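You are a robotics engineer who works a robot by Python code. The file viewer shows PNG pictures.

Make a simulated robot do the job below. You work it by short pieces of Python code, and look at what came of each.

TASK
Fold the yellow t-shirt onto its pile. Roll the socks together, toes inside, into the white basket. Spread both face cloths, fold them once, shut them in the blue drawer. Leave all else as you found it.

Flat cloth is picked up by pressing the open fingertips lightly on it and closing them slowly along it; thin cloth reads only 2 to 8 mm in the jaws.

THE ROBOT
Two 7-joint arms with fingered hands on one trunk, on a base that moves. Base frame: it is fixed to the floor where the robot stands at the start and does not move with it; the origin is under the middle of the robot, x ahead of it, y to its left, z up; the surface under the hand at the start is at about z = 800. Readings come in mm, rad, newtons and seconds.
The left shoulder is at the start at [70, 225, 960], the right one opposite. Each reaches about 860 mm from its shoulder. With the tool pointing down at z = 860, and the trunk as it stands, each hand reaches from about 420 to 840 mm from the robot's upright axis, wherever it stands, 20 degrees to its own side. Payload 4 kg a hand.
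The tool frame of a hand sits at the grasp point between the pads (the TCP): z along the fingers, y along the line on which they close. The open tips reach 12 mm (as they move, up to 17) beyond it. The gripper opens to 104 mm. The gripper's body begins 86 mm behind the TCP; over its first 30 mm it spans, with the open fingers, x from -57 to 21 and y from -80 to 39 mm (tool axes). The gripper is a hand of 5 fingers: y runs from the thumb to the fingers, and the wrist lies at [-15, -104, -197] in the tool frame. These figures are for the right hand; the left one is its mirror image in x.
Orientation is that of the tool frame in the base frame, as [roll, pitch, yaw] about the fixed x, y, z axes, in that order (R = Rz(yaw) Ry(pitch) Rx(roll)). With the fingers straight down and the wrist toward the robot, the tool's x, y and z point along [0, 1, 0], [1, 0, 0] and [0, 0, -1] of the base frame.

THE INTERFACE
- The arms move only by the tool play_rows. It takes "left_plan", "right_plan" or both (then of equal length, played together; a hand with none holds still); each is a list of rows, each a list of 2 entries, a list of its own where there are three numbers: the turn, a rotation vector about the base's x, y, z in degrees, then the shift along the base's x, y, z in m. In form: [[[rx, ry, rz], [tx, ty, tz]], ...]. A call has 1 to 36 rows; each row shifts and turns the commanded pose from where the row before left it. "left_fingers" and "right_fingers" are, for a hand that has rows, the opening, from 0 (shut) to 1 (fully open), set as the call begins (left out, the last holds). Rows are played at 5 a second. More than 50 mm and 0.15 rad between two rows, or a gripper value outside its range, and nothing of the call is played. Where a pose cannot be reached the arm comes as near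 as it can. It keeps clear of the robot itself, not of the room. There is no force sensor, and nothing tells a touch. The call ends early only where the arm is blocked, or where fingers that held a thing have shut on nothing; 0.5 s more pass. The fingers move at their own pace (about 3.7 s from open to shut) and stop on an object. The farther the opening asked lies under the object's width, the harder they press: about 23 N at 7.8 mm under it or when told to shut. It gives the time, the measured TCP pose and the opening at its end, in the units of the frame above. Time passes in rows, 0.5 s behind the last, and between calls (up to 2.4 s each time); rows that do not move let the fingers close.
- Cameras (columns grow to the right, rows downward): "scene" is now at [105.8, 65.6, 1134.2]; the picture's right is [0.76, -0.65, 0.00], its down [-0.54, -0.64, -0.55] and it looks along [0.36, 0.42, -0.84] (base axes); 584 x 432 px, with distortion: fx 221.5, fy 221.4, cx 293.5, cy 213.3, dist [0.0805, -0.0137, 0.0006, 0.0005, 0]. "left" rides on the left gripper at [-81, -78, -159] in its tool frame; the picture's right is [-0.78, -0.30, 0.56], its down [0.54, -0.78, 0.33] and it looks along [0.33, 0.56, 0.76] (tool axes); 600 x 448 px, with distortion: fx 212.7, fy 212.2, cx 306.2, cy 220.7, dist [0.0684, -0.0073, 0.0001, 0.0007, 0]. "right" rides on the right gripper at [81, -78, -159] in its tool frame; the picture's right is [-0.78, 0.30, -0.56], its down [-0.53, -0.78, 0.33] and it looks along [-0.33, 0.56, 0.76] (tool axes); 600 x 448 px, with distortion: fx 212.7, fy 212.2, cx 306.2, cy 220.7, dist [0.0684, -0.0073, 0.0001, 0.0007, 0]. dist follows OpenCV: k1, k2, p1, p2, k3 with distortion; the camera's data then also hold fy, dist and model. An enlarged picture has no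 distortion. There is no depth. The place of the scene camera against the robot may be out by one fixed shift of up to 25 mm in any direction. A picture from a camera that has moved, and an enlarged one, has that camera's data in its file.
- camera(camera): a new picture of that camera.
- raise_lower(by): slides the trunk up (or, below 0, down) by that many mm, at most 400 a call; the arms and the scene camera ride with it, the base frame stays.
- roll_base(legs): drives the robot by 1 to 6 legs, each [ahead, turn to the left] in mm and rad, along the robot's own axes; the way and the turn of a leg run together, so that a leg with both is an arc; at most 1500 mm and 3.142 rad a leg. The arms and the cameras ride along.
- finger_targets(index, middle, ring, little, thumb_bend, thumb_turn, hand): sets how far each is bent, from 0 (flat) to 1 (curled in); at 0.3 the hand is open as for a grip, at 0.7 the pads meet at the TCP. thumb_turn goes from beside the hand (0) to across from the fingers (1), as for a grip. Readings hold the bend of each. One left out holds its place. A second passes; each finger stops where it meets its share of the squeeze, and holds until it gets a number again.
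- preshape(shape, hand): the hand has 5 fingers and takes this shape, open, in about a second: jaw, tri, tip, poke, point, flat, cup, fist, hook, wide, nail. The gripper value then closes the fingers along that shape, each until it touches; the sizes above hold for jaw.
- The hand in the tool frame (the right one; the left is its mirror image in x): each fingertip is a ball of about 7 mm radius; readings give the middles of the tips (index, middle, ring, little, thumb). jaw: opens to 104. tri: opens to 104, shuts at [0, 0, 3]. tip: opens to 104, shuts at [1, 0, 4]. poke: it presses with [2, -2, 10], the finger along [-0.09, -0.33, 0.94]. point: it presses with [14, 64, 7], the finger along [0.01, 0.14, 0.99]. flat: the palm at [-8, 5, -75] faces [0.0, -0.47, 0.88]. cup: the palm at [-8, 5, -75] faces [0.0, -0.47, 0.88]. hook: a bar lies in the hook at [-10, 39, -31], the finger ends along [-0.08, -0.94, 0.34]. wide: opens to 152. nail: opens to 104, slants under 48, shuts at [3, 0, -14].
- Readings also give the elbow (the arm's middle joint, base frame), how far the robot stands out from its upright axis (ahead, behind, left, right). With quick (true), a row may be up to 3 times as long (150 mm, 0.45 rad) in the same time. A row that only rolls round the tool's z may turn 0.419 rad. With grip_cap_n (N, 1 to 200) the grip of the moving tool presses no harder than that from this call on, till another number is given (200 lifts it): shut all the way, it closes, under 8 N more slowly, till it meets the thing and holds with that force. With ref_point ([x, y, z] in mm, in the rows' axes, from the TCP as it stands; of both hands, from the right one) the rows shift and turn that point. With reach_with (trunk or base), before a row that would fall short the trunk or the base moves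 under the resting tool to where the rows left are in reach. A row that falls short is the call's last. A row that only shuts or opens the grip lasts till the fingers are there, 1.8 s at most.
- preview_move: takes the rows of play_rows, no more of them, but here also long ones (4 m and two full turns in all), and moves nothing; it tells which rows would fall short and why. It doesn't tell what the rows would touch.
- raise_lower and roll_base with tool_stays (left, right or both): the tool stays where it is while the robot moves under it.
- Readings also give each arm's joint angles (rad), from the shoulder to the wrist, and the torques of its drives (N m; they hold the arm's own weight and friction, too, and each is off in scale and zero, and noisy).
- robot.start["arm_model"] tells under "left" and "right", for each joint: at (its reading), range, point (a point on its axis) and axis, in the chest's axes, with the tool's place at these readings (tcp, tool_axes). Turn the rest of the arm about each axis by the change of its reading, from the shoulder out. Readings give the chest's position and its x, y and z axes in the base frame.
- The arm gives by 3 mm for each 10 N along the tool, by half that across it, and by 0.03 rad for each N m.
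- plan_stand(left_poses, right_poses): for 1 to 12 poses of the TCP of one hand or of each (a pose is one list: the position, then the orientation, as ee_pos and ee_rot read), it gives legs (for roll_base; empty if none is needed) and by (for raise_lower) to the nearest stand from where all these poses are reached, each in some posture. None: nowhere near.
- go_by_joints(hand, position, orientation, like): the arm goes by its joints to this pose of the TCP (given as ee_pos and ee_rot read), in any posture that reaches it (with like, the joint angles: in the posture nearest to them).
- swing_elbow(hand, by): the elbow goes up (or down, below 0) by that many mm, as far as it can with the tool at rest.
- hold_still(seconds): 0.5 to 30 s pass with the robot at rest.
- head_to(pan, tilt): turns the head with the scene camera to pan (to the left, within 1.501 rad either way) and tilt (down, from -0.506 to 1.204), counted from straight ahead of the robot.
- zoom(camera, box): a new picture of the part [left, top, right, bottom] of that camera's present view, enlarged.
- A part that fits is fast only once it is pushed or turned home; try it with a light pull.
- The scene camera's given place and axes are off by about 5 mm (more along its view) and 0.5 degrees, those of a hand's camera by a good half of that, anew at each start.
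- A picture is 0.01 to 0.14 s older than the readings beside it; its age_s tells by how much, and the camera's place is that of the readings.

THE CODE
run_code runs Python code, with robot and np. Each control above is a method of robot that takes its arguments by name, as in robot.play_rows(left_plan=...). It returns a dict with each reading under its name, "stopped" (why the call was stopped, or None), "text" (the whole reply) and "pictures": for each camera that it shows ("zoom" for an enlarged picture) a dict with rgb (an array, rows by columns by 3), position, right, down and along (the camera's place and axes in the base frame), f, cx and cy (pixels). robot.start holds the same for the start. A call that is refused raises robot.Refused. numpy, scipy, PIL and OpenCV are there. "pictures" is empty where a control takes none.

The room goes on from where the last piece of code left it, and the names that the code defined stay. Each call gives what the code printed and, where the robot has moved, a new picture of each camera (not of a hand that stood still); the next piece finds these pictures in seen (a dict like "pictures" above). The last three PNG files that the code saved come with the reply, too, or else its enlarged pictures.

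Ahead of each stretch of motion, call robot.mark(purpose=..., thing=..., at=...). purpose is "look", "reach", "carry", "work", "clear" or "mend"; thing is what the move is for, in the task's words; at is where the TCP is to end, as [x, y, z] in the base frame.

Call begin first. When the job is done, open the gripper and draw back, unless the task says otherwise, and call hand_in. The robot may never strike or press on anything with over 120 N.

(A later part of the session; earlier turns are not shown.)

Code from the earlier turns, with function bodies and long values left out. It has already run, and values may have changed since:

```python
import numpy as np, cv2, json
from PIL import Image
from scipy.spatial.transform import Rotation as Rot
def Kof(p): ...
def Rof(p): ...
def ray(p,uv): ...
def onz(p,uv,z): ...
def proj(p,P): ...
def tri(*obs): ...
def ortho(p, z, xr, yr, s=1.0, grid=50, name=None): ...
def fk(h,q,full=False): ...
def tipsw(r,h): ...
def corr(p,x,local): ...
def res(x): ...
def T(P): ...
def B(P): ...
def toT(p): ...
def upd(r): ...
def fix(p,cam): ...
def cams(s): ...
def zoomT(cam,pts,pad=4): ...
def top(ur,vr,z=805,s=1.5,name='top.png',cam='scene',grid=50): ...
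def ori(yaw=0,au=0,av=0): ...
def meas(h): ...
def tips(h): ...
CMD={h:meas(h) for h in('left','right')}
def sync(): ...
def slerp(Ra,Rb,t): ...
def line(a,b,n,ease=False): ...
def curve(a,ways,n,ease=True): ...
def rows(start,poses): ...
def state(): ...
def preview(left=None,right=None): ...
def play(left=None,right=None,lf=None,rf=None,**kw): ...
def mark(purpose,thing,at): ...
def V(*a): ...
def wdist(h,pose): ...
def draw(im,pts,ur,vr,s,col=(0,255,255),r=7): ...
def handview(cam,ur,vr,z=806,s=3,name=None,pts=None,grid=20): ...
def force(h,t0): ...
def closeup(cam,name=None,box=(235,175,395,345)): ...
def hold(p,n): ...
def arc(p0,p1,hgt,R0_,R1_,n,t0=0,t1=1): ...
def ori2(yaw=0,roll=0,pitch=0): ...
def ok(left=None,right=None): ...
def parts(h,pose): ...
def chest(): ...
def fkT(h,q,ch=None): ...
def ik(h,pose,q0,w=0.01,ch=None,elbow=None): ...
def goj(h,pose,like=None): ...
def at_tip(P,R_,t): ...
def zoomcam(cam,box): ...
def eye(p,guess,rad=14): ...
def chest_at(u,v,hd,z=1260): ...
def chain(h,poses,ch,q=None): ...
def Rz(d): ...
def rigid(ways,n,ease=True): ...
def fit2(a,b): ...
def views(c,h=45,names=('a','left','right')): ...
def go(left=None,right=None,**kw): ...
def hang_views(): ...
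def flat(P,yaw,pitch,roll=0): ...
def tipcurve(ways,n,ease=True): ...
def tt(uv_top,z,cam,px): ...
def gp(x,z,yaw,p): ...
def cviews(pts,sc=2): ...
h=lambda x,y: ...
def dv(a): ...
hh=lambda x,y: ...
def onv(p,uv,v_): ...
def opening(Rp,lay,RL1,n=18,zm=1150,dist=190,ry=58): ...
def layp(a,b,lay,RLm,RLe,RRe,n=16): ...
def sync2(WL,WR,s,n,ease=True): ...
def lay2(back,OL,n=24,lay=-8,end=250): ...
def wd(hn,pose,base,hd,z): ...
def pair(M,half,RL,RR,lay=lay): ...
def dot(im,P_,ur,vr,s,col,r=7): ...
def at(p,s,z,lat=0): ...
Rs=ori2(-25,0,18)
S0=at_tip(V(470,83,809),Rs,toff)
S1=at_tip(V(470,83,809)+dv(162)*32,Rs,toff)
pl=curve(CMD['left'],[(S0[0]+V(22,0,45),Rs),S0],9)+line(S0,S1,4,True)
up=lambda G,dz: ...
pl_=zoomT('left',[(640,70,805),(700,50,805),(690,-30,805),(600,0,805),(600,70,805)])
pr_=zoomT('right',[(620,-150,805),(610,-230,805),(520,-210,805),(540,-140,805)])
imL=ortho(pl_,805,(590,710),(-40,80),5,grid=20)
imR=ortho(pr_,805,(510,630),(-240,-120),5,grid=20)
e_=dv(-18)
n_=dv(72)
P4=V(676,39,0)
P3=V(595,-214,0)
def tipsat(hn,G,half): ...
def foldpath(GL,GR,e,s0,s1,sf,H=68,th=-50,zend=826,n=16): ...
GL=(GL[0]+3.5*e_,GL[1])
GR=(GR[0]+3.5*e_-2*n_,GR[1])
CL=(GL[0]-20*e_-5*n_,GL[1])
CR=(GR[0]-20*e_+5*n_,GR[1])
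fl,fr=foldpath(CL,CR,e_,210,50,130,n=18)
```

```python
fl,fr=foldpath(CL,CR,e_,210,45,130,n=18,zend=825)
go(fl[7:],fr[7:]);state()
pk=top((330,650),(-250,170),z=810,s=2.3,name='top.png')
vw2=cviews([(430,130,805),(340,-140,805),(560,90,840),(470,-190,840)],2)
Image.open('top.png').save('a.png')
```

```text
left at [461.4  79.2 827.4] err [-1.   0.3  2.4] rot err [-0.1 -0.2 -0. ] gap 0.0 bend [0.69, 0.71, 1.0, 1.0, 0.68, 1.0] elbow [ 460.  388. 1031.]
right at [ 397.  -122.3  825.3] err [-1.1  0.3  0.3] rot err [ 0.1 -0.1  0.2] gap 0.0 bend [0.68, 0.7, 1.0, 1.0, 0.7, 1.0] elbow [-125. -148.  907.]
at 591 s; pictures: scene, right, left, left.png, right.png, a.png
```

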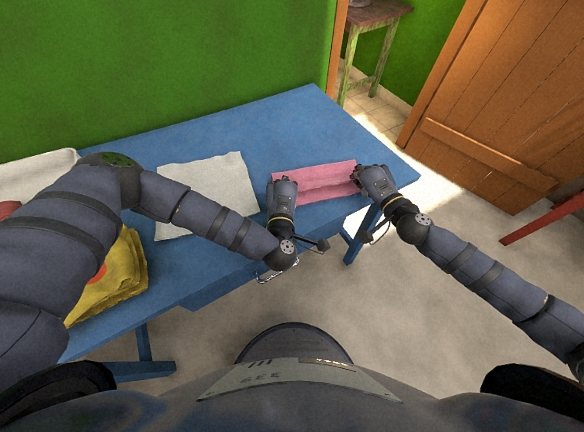

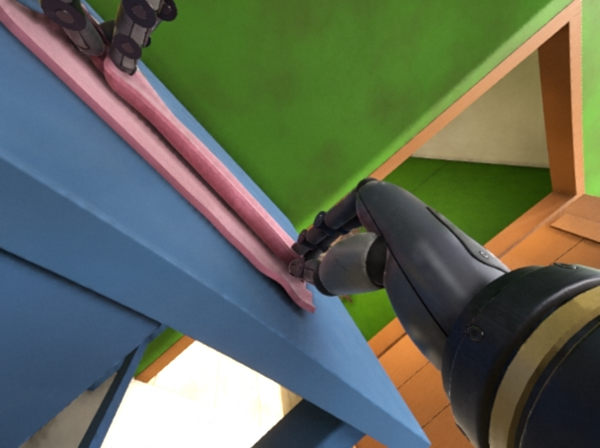

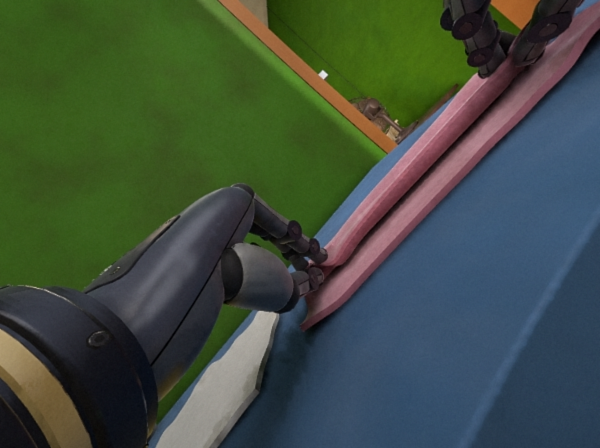

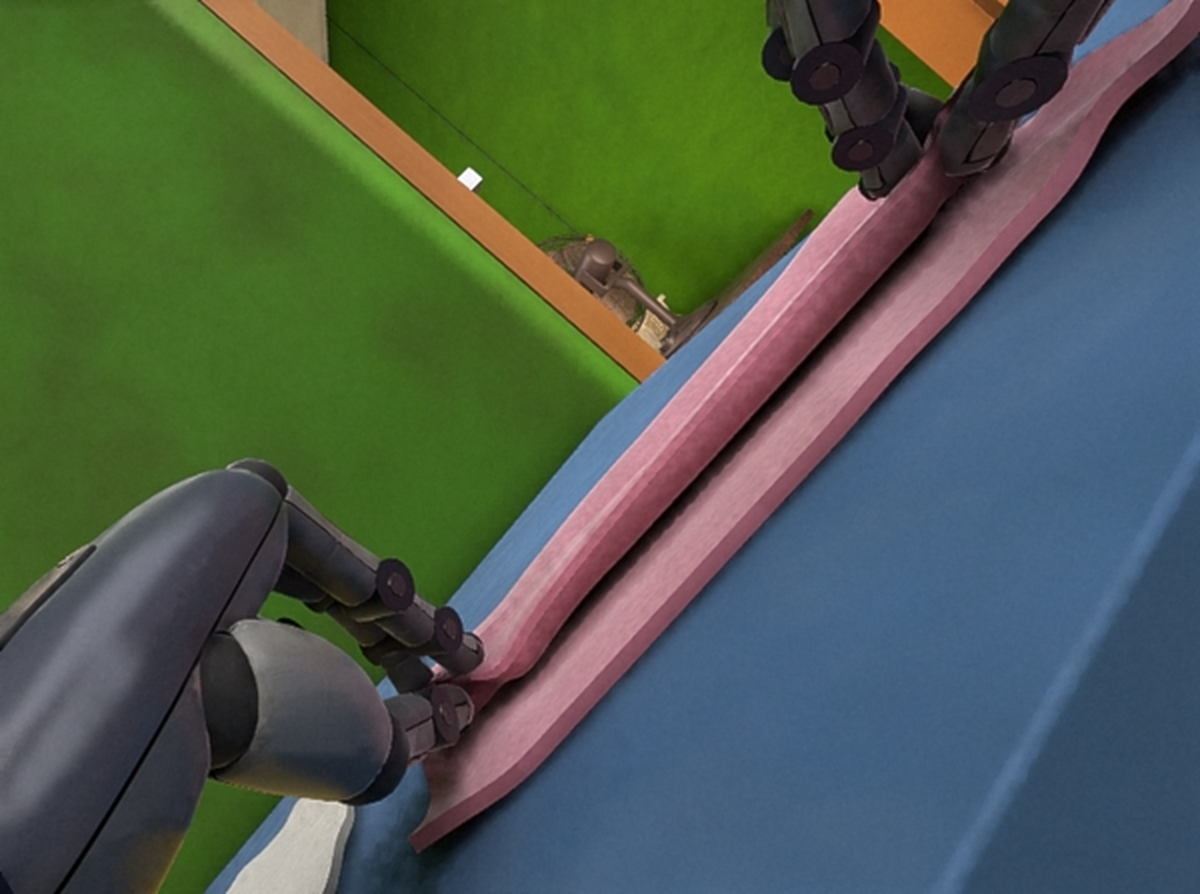

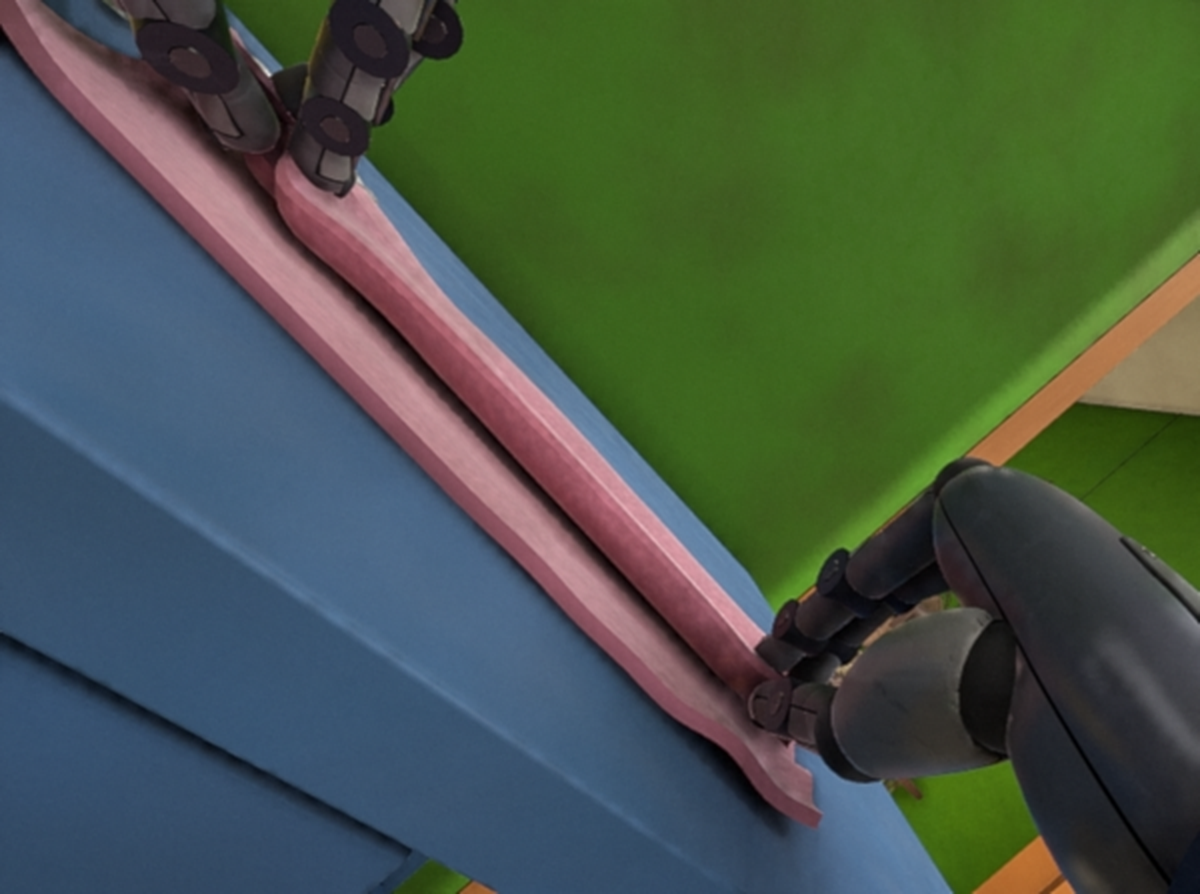

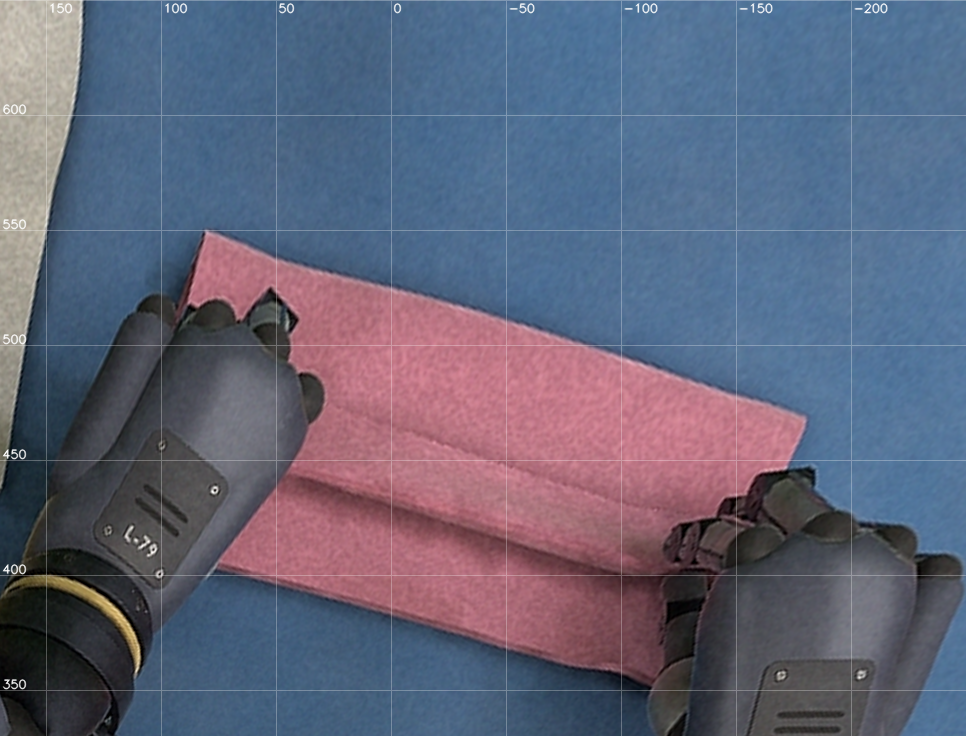

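```python
a,b=CMD['left'],CMD['right']
def mv(p,ds,dz,R_=None): return (p[0]+e_*ds+V(0,0,dz),p[1] if R_ is None else R_)
W=lambda p,R1:[p,mv(p,-2,9),mv(p,-16,17),mv(p,-50,28),mv(p,-70,85,R1)]
pl,pr=sync2(W(a,slerp(a[1],GL[1],.45)),W(b,slerp(b[1],GR[1],.45)),[0,.2,.4,.62,1],12,ease=False)
mark('clear','pink face cloth',pl[-1][0])
go(pl,pr,lf=0.28,rf=0.28);state()
pk=top((330,650),(-250,170),z=810,s=2.3,name='top.png')
vw2=cviews([(430,130,805),(340,-140,805),(560,90,840),(470,-190,840)],2)
Image.open('top.png').save('a.png')
```

```text
left at [395.1 100.6 910.7] err [-0.7  0.   0.7] rot err [ 0.2  0.  -0.2] gap 31.3 bend [0.59, 0.59, 0.95, 0.96, 0.58, 1.0] elbow [452. 424. 992.]
right at [ 331.2 -101.1  910. ] err [-0.3 -0.   0. ] rot err [-0.2 -0.  -0.1] gap 29.5 bend [0.59, 0.59, 0.95, 0.96, 0.59, 1.0] elbow [-131. -225. 1038.]
at 594 s; pictures: scene, right, left, left.png, right.png, a.png
```

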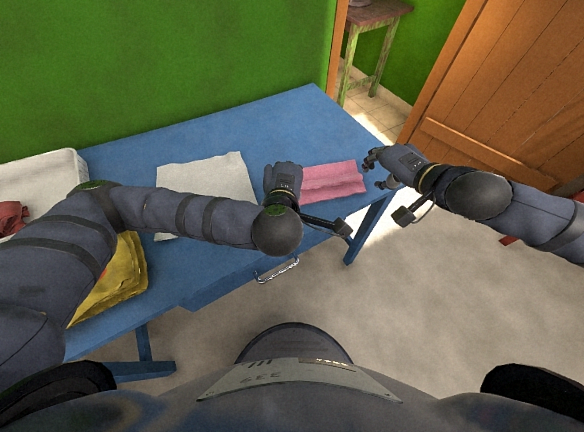

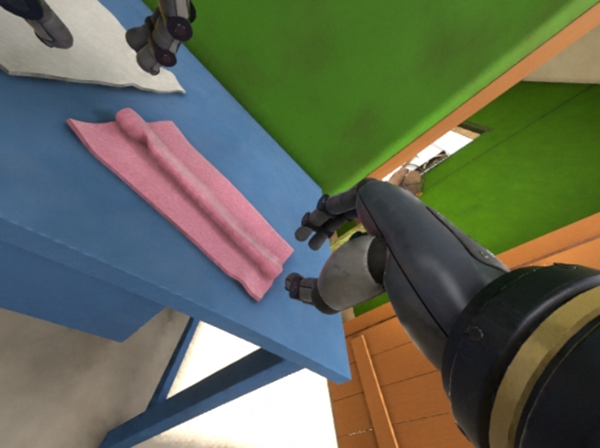

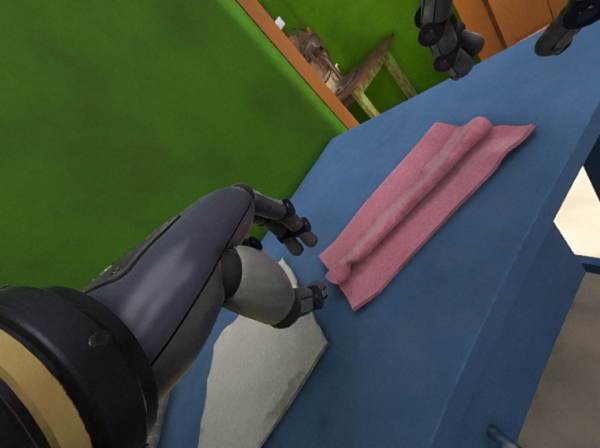

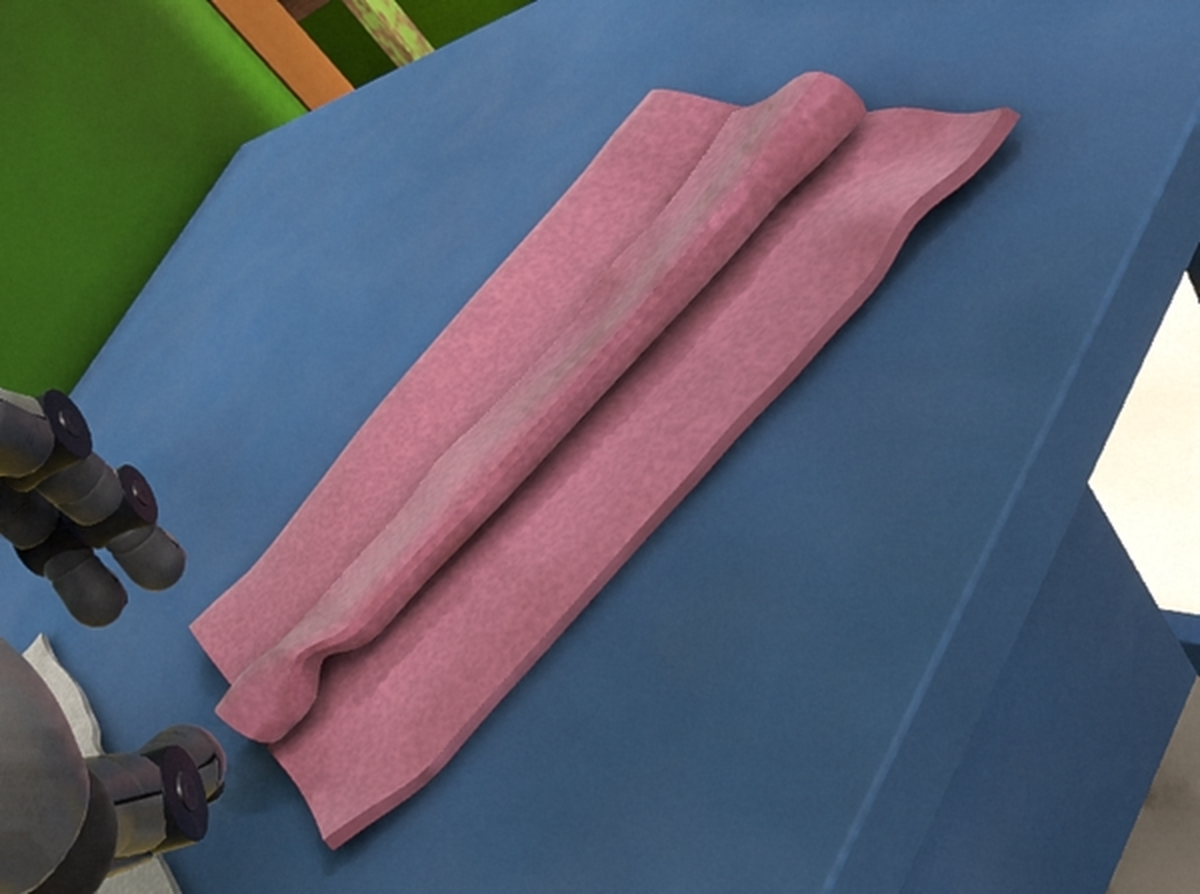

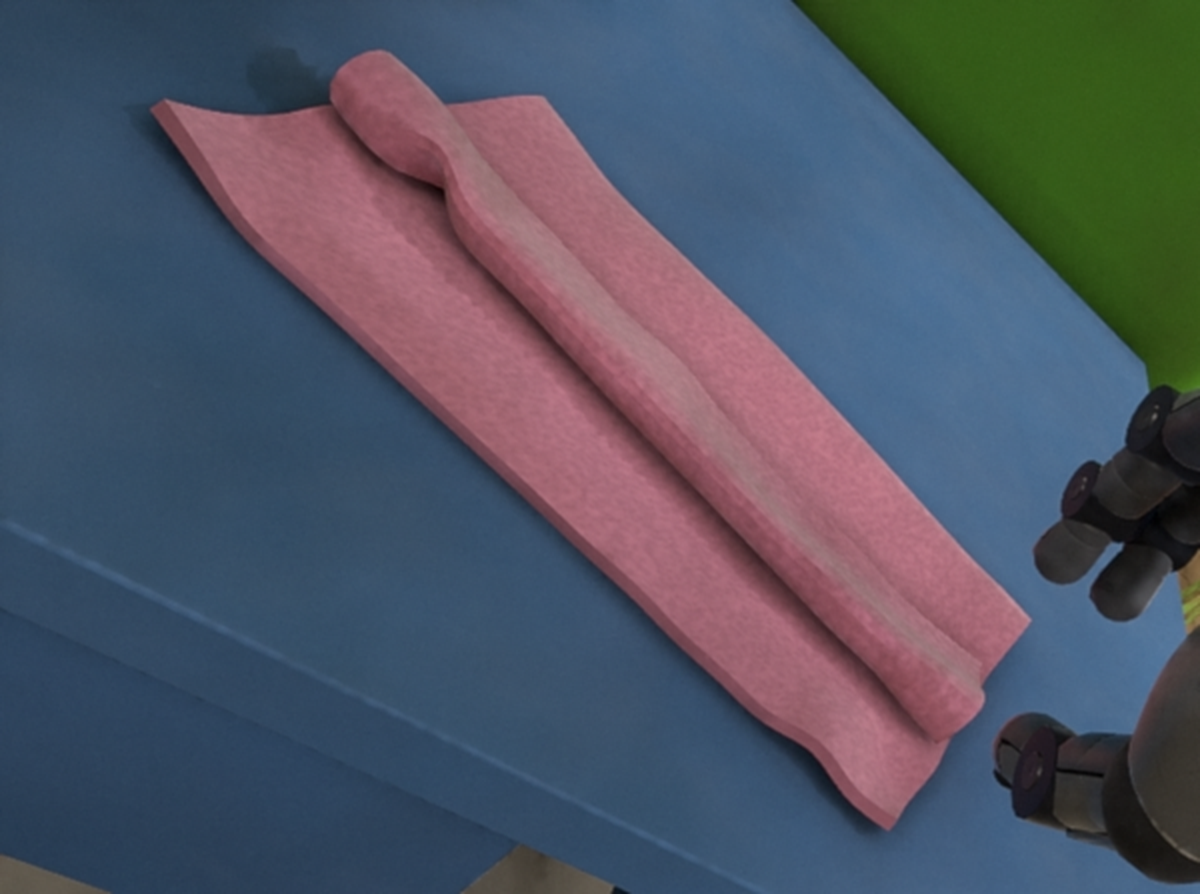

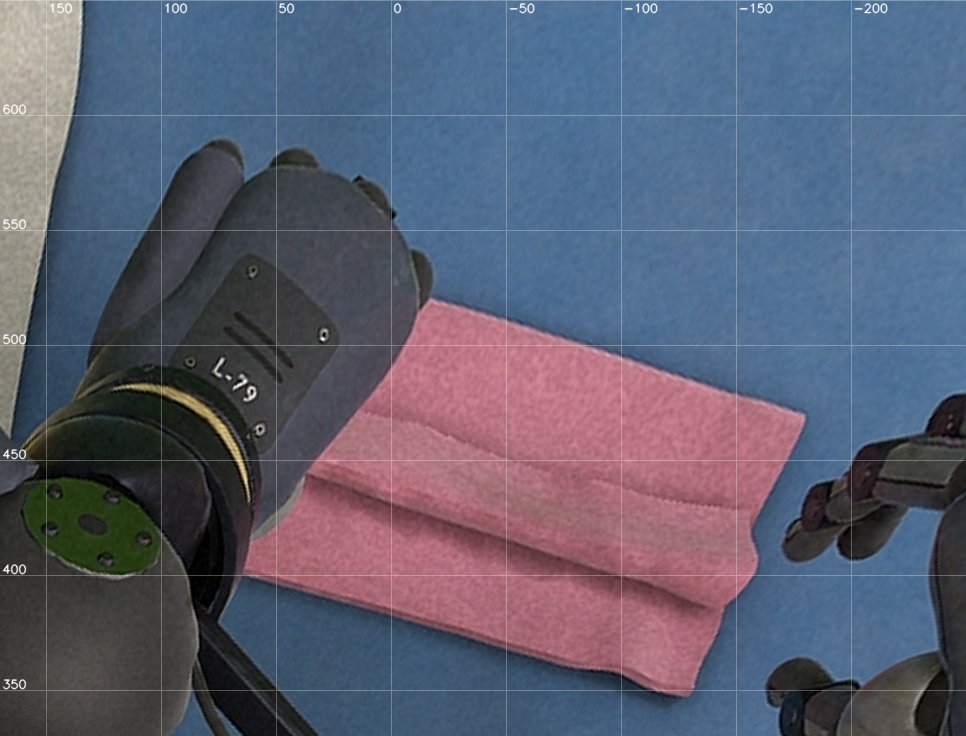

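```python
l_,r_=vw2['left'],vw2['right'];s_=pk
def sc(px,py,z=810,ur=(330,650),vr=(-250,170),s=2.3): return proj(s_,V(ur[1]-py/s,vr[1]-px/s,z))[0]
print('P3',tri((l_,hh(735,110)),(r_,hh(980,661)),(s_,sc(752,510))))
print('foldR',tri((l_,hh(652,90)),(r_,hh(1030,620)),(s_,sc(805,414))))
print('foldL',tri((l_,hh(189,628)),(r_,hh(544,97))))
print('P2',tri((l_,hh(1010,109)),(r_,hh(897,815)),(s_,sc(692,692))))
print('P1',tri((l_,hh(324,838)),(r_,hh(167,99))))
print('kink',tri((l_,hh(435,464)),(r_,hh(668,350)),(s_,sc(425,423))))
print('dent',tri((l_,hh(325,657)),(r_,hh(443,150))))
print('loop top R',tri((l_,hh(815,72)),(r_,hh(985,700))),'loop L',tri((l_,hh(250,738)),(r_,hh(365,52))))
print('P4',[onz(l_,hh(216,712),z).round() for z in(812,818,824)])
```

```text
P3 (array([ 419.5, -146.7,  822.5]), [1.0, 0.4, 0.7])
foldR (array([ 459.7, -169.8,  822.6]), [1.5, 0.3, 1.3])
foldL (array([541.1,  83. , 816.8]), [0.9, 0.9])
P2 (array([ 345.9, -125.4,  818.1]), [1.2, 1.9, 0.7])
P1 (array([422.6, 115.7, 813.3]), [0.9, 0.9])
kink (array([453.5,  -4.4, 824.4]), [1.6, 1.4, 2.8])
dent (array([438.5,  71.1, 836.8]), [3.7, 3.7])
loop top R (array([ 389.2, -140.4,  833.7]), [1.4, 1.4]) loop L (array([456.1, 103. , 832.8]), [5.2, 5.2])
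P4 [array([499., 105., 812.]), array([491., 105., 818.]), array([483., 104., 824.])]
at 594 s; pictures: none, as the robot has not moved
```

```python
P1=V(423,116,0);P2=V(346,-125,0)
RLb=ori2(-44,0,14);RRb=ori2(8,0,14)
def tipL(s,z,t=42): return at_tip(P1+e_*s-n_*t+V(0,0,z),RLb,(2.5,28.5,4))
def tipR(s,z,t=42): return at_tip(P2+e_*(s+5)+n_*t+V(0,0,z),RRb,(-2.5,28.5,4))
a,b=CMD['left'],CMD['right']
pl,pr=sync2([a,tipL(88,865),tipL(82,826)],[b,tipR(88,865),tipR(82,826)],[0,.72,1],10)
ss=[(70,826),(58,827),(46,828),(34,828),(22,827),(10,825),(0,823),(-6,826)]
pl2=[tipL(*q) for q in ss];pr2=[tipR(*q) for q in ss]
print([tipsat('left',pl2[3],28.5)[2].round()],parts('left',pl2[3]),parts('right',pr2[3]))
mark('mend','pink face cloth',pl2[-1][0])
go(pl,pr,lf=0.42,rf=0.42);state()
vw=cviews([(430,130,805),(340,-140,805),(560,90,840),(470,-190,840)],2)
```

```text
[array([400., 103., 843.])] {'cam': array([ 338.,   50., 1012.]), 'wrist': array([ 378.,  145., 1106.])} {'cam': array([ 321.,  -23., 1012.]), 'wrist': array([ 297., -124., 1106.])}
left at [466.6  67.5 836.9] err [-0.4  0.   0.1] rot err [ 0.  -0.2 -0.2] gap 43.6 bend [0.53, 0.53, 0.95, 0.96, 0.53, 1.0] elbow [455. 421. 998.]
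right at [ 414.1 -113.8  836.4] err [-0.9 -0.6 -0.4] rot err [-0.2  0.   0.1] gap 43.2 bend [0.53, 0.53, 0.95, 0.96, 0.54, 1.0] elbow [  61. -203. 1030.]
at 596 s; pictures: scene, right, left, a.png, left.png, right.png
```

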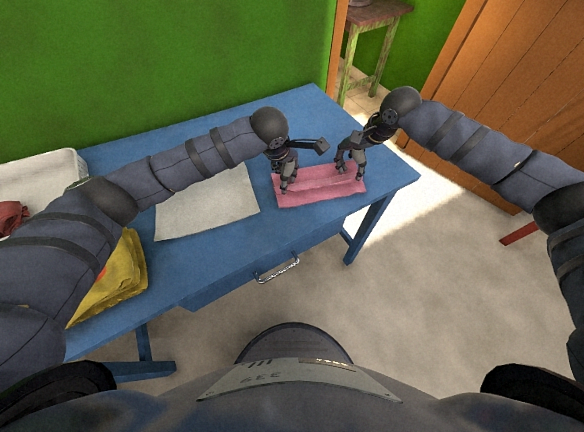

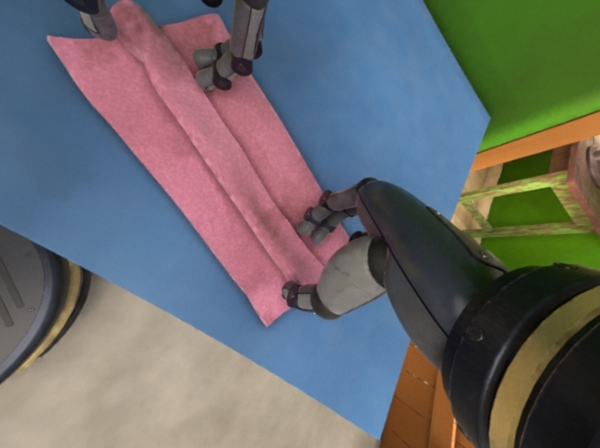

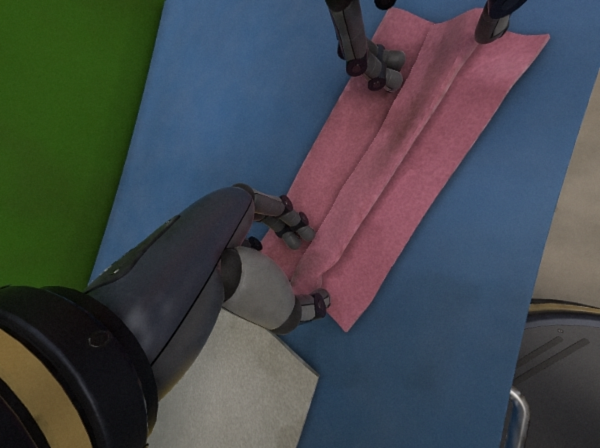

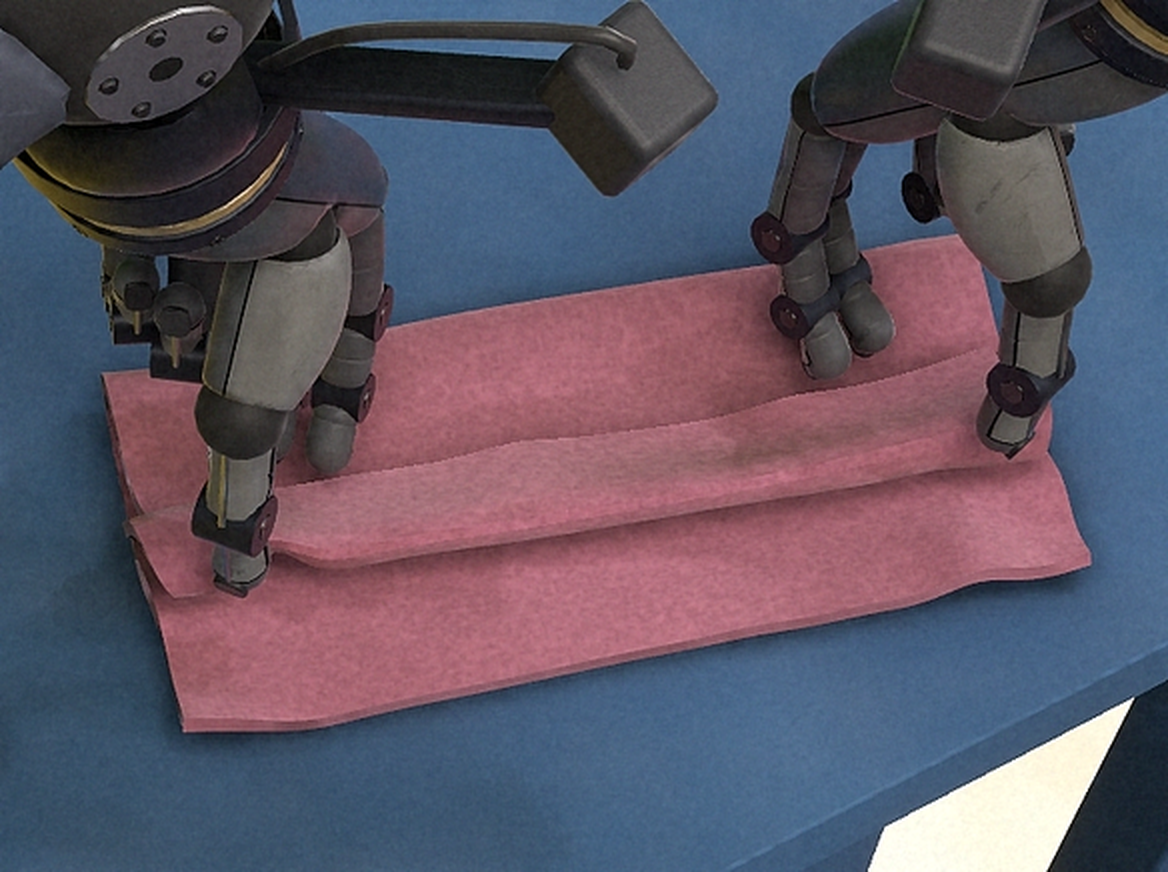

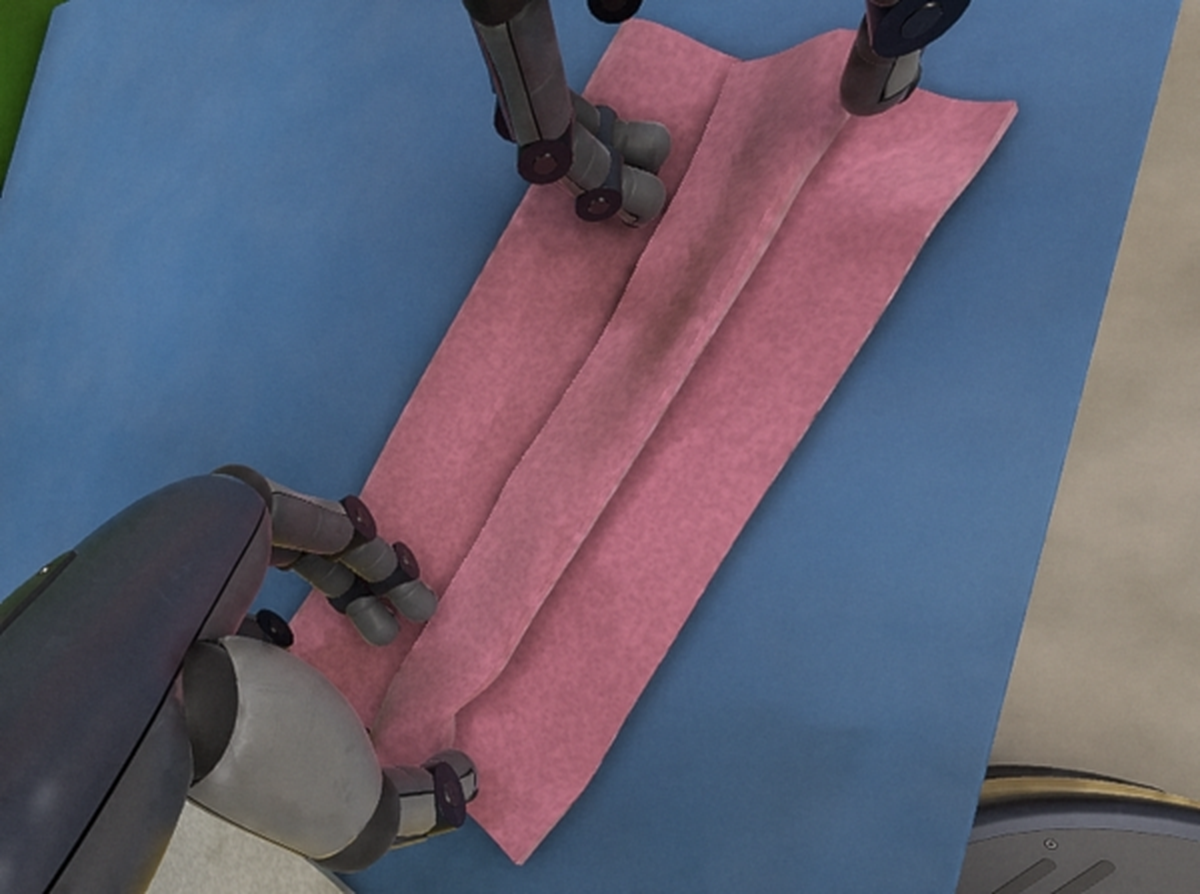

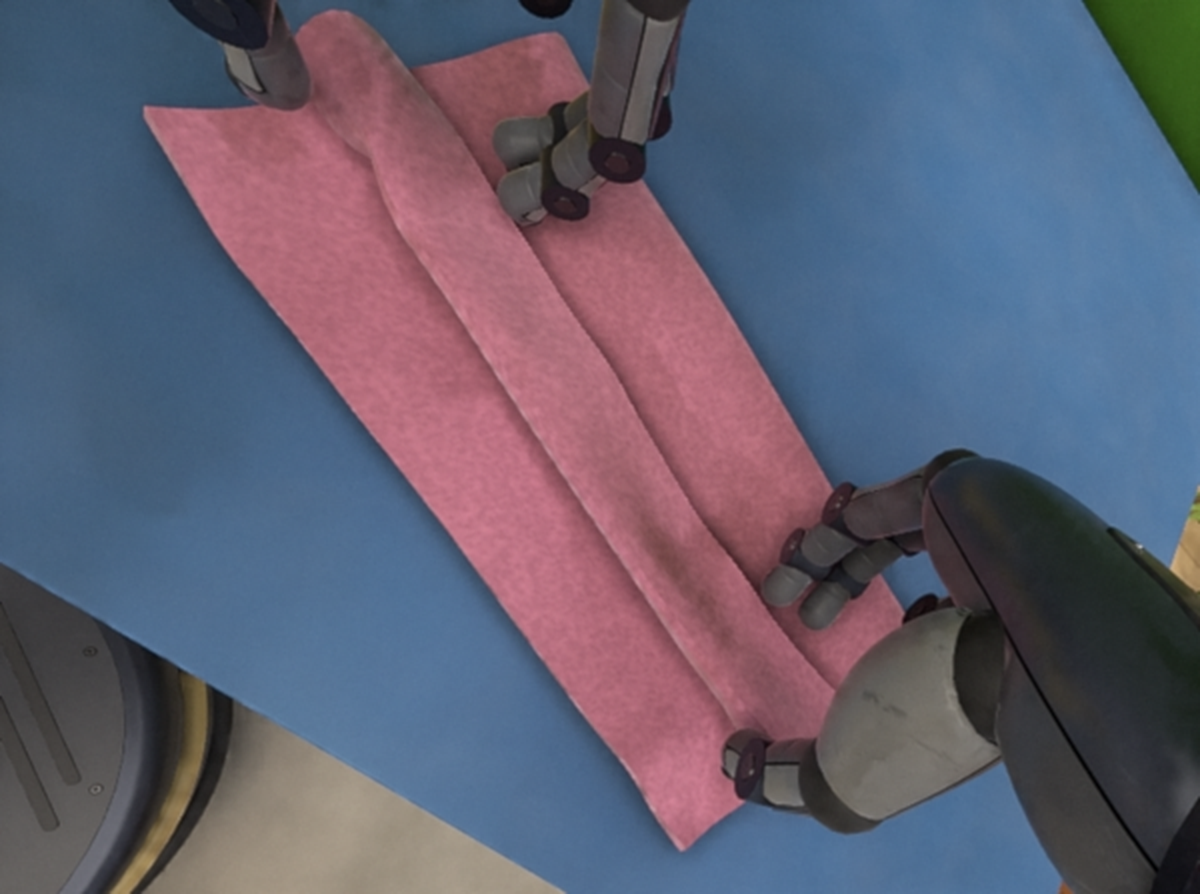

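```python
ss=[(77,822),(67,822),(56,824),(44,827),(32,828),(20,828),(8,826),(-2,824),(-10,826)]
pl2=[tipL(*q) for q in ss]+[tipL(-14,845),tipL(-10,875)];pr2=[tipR(*q) for q in ss]+[tipR(-14,845),tipR(-10,875)]
mark('mend','pink face cloth',pl2[-1][0])
go(pl2,pr2);state()
vw=cviews([(410,140,805),(320,-140,805),(560,90,840),(470,-190,840)],2)
```

```text
left at [378.9  96.6 886.8] err [-0.7  0.7  1. ] rot err [ 0.  -0.2 -0.2] gap 43.6 bend [0.53, 0.53, 0.95, 0.96, 0.53, 1.0] elbow [ 456.  419. 1002.]
right at [327.4 -85.4 885.9] err [-0.  -0.6  0.1] rot err [-0.2 -0.   0.1] gap 43.2 bend [0.53, 0.53, 0.95, 0.96, 0.54, 1.0] elbow [  -5. -229. 1052.]
at 599 s; pictures: scene, right, left, a.png, left.png, right.png
```

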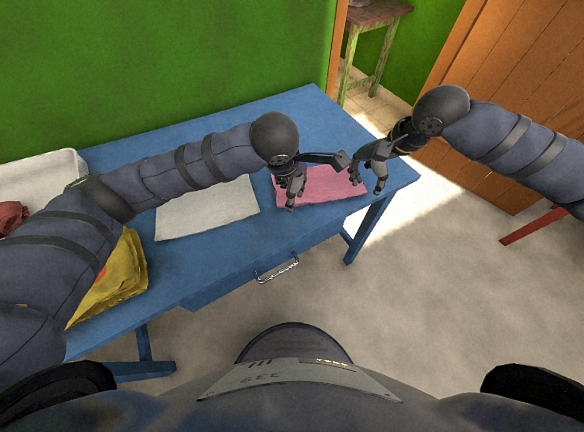

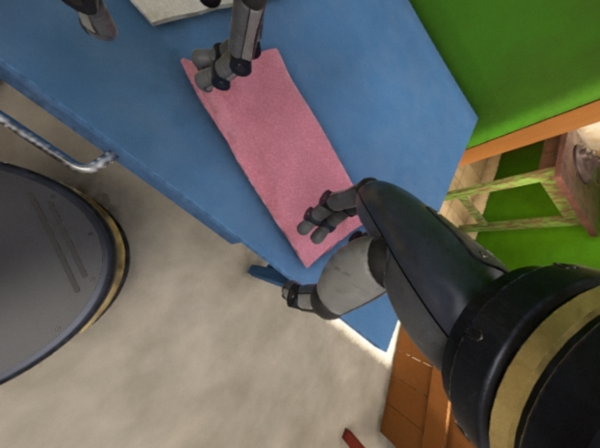

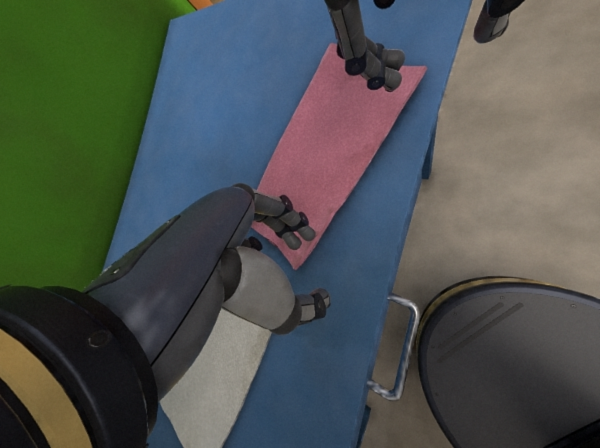

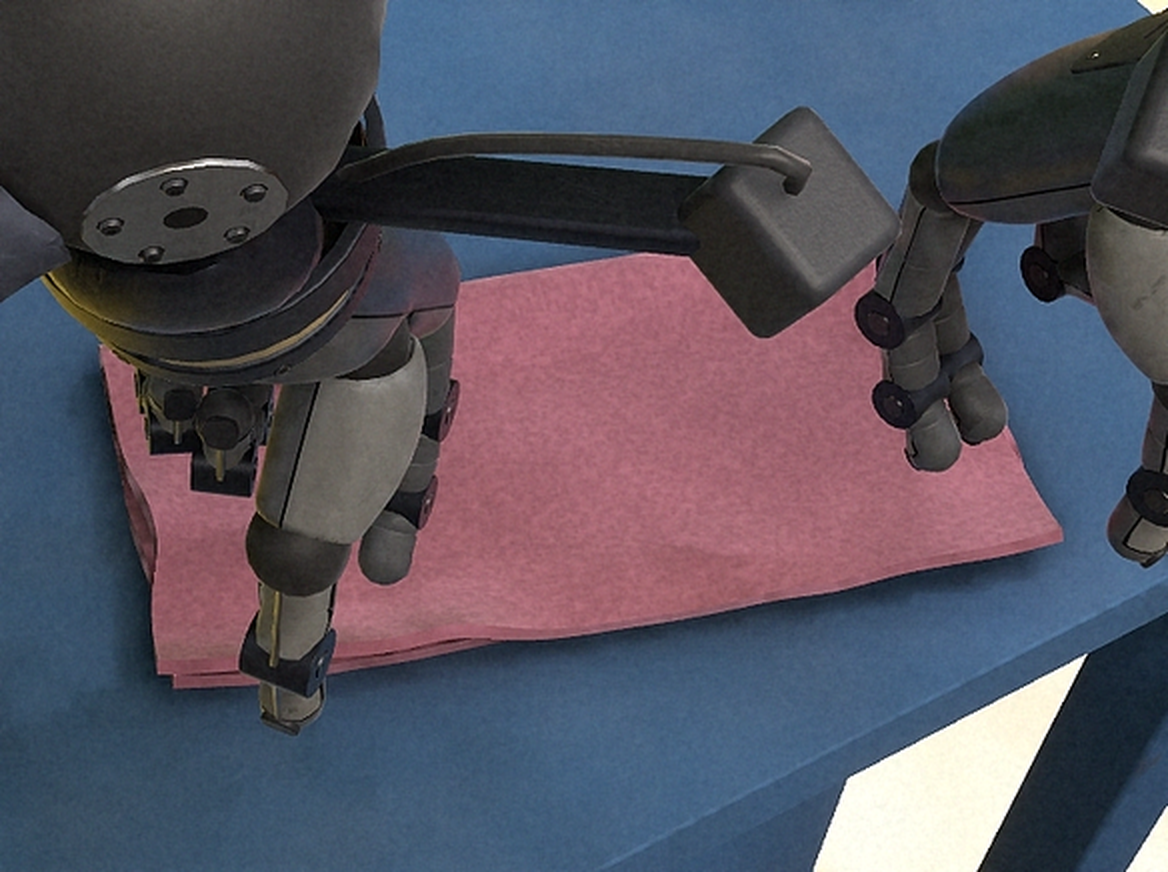

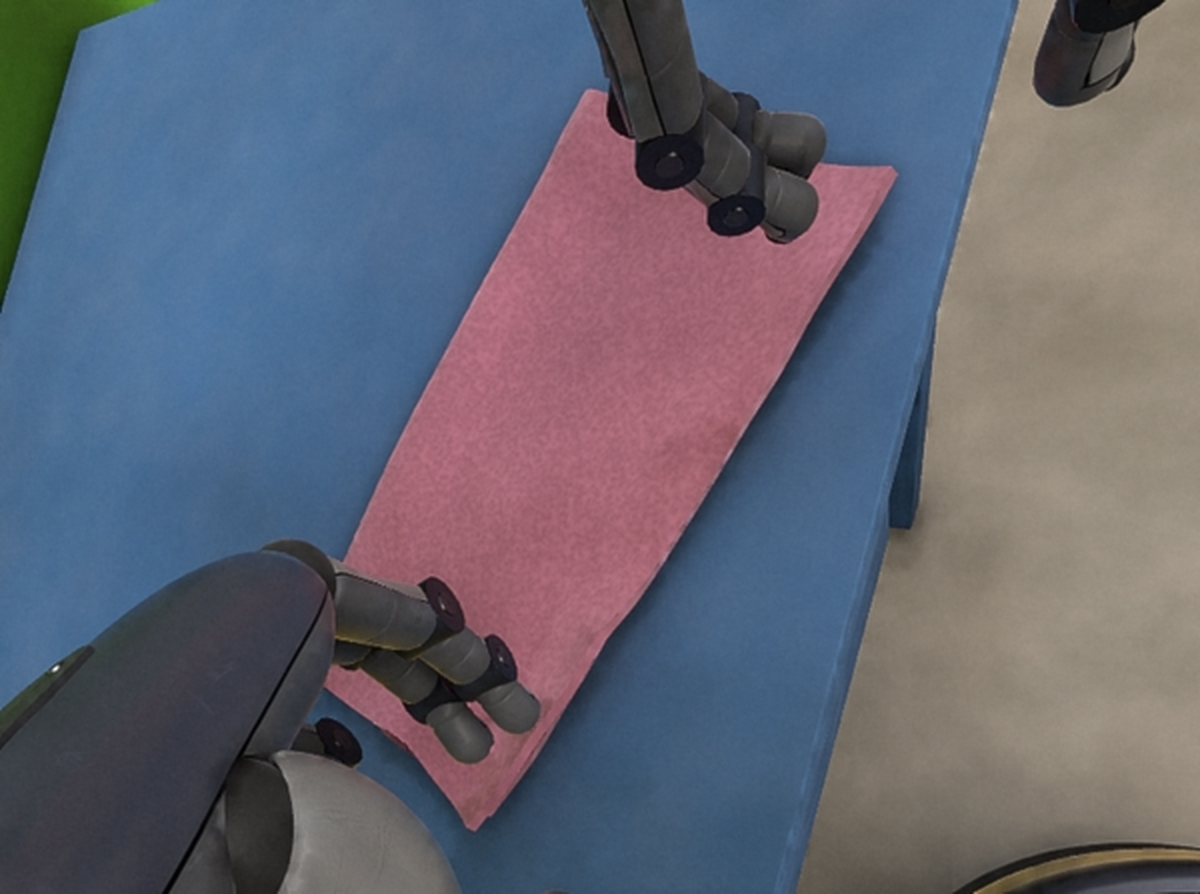

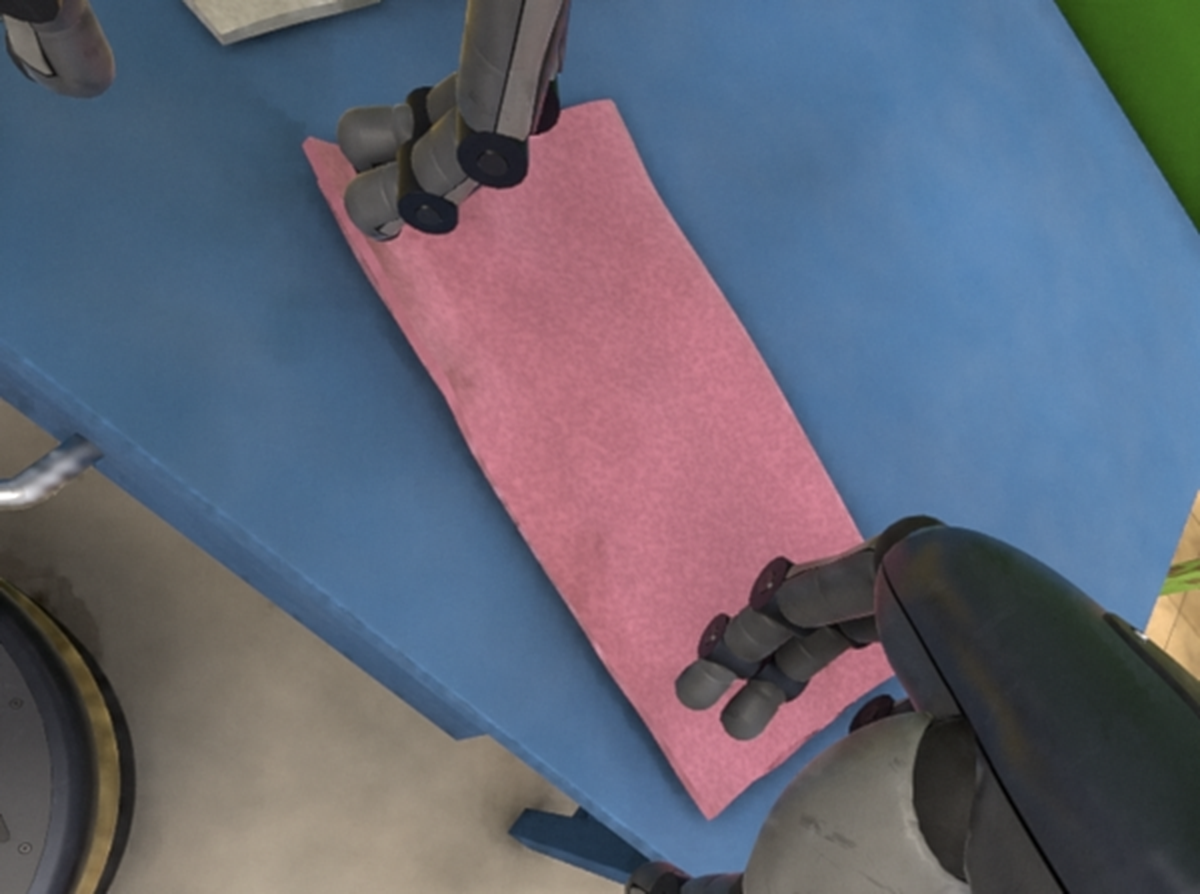

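```python
mark('reach','white face cloth',V(420,225,887))
upd(robot.roll_base(legs=[[0,0.33]]));sync();state()
print(chest()[0].round(),np.degrees(np.arctan2(chest()[1][1,0],chest()[1][0,0])).round(1))
Cw=V(741,373,0);Bw=V(694,126,0)
e_=dv(-10.5);n_=dv(79.5)
GL=(Cw-32*e_-23*n_+V(0,0,811.5),ori2(-28.5,0,0));GR=(Bw-32*e_+23*n_+V(0,0,811.5),ori2(7.5,0,0))
mark('reach','white face cloth',GL[0])
a,b=CMD['left'],CMD['right']
pl,pr=sync2([a,((a[0]+GL[0])/2+V(0,0,45),slerp(a[1],GL[1],.5)),up(GL,45)],[b,((b[0]+GR[0])/2+V(0,-10,45),slerp(b[1],GR[1],.5)),up(GR,45)],[0,.5,1],12)
go(pl,pr);state()
pl_=zoomT('left',[(690,400,805),(760,390,805),(750,310,805),(670,320,805)]);pr_=zoomT('right',[(720,190,805),(710,105,805),(620,120,805),(630,200,805)])
imL=ortho(pl_,805,(650,770),(290,410),5,grid=20);imR=ortho(pr_,805,(610,730),(100,220),5,grid=20)
for X in tipsat('left',GL,28.5): dot(imL,X,(650,770),(290,410),5,(255,0,0))
for X in tipsat('right',GR,28.5): dot(imR,X,(610,730),(100,220),5,(255,0,0))
Image.fromarray(np.hstack([imL,imR])).save('a.png')
pw=top((310,780),(-220,480),z=805,s=1.6,name='top.png')
```

```text
left at [429.5 236.6 885.8] err [0. 0. 0.] rot err [0. 0. 0.] gap 43.6 bend [0.53, 0.53, 0.95, 0.96, 0.53, 1.0] elbow [ 397.  566. 1002.]
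right at [439.4  48.4 886. ] err [0. 0. 0.] rot err [0. 0. 0.] gap 43.2 bend [0.53, 0.53, 0.95, 0.96, 0.54, 1.0] elbow [ 172. -196. 1052.]
[ -14.  316. 1135.] -10.7
left at [704.8 356.  856.3] err [-0.6 -0.2 -0.2] rot err [-0.  -0.   0.1] gap 43.6 bend [0.53, 0.53, 0.95, 0.96, 0.53, 1.0] elbow [ 389.  624. 1018.]
right at [666.4 153.5 856.6] err [-0.3 -0.9  0.1] rot err [-0.2  0.1  0.4] gap 43.2 bend [0.53, 0.53, 0.95, 0.96, 0.54, 1.0] elbow [ 303.  -40. 1033.]
at 604 s; pictures: scene, right, left, a.png, top.png
```

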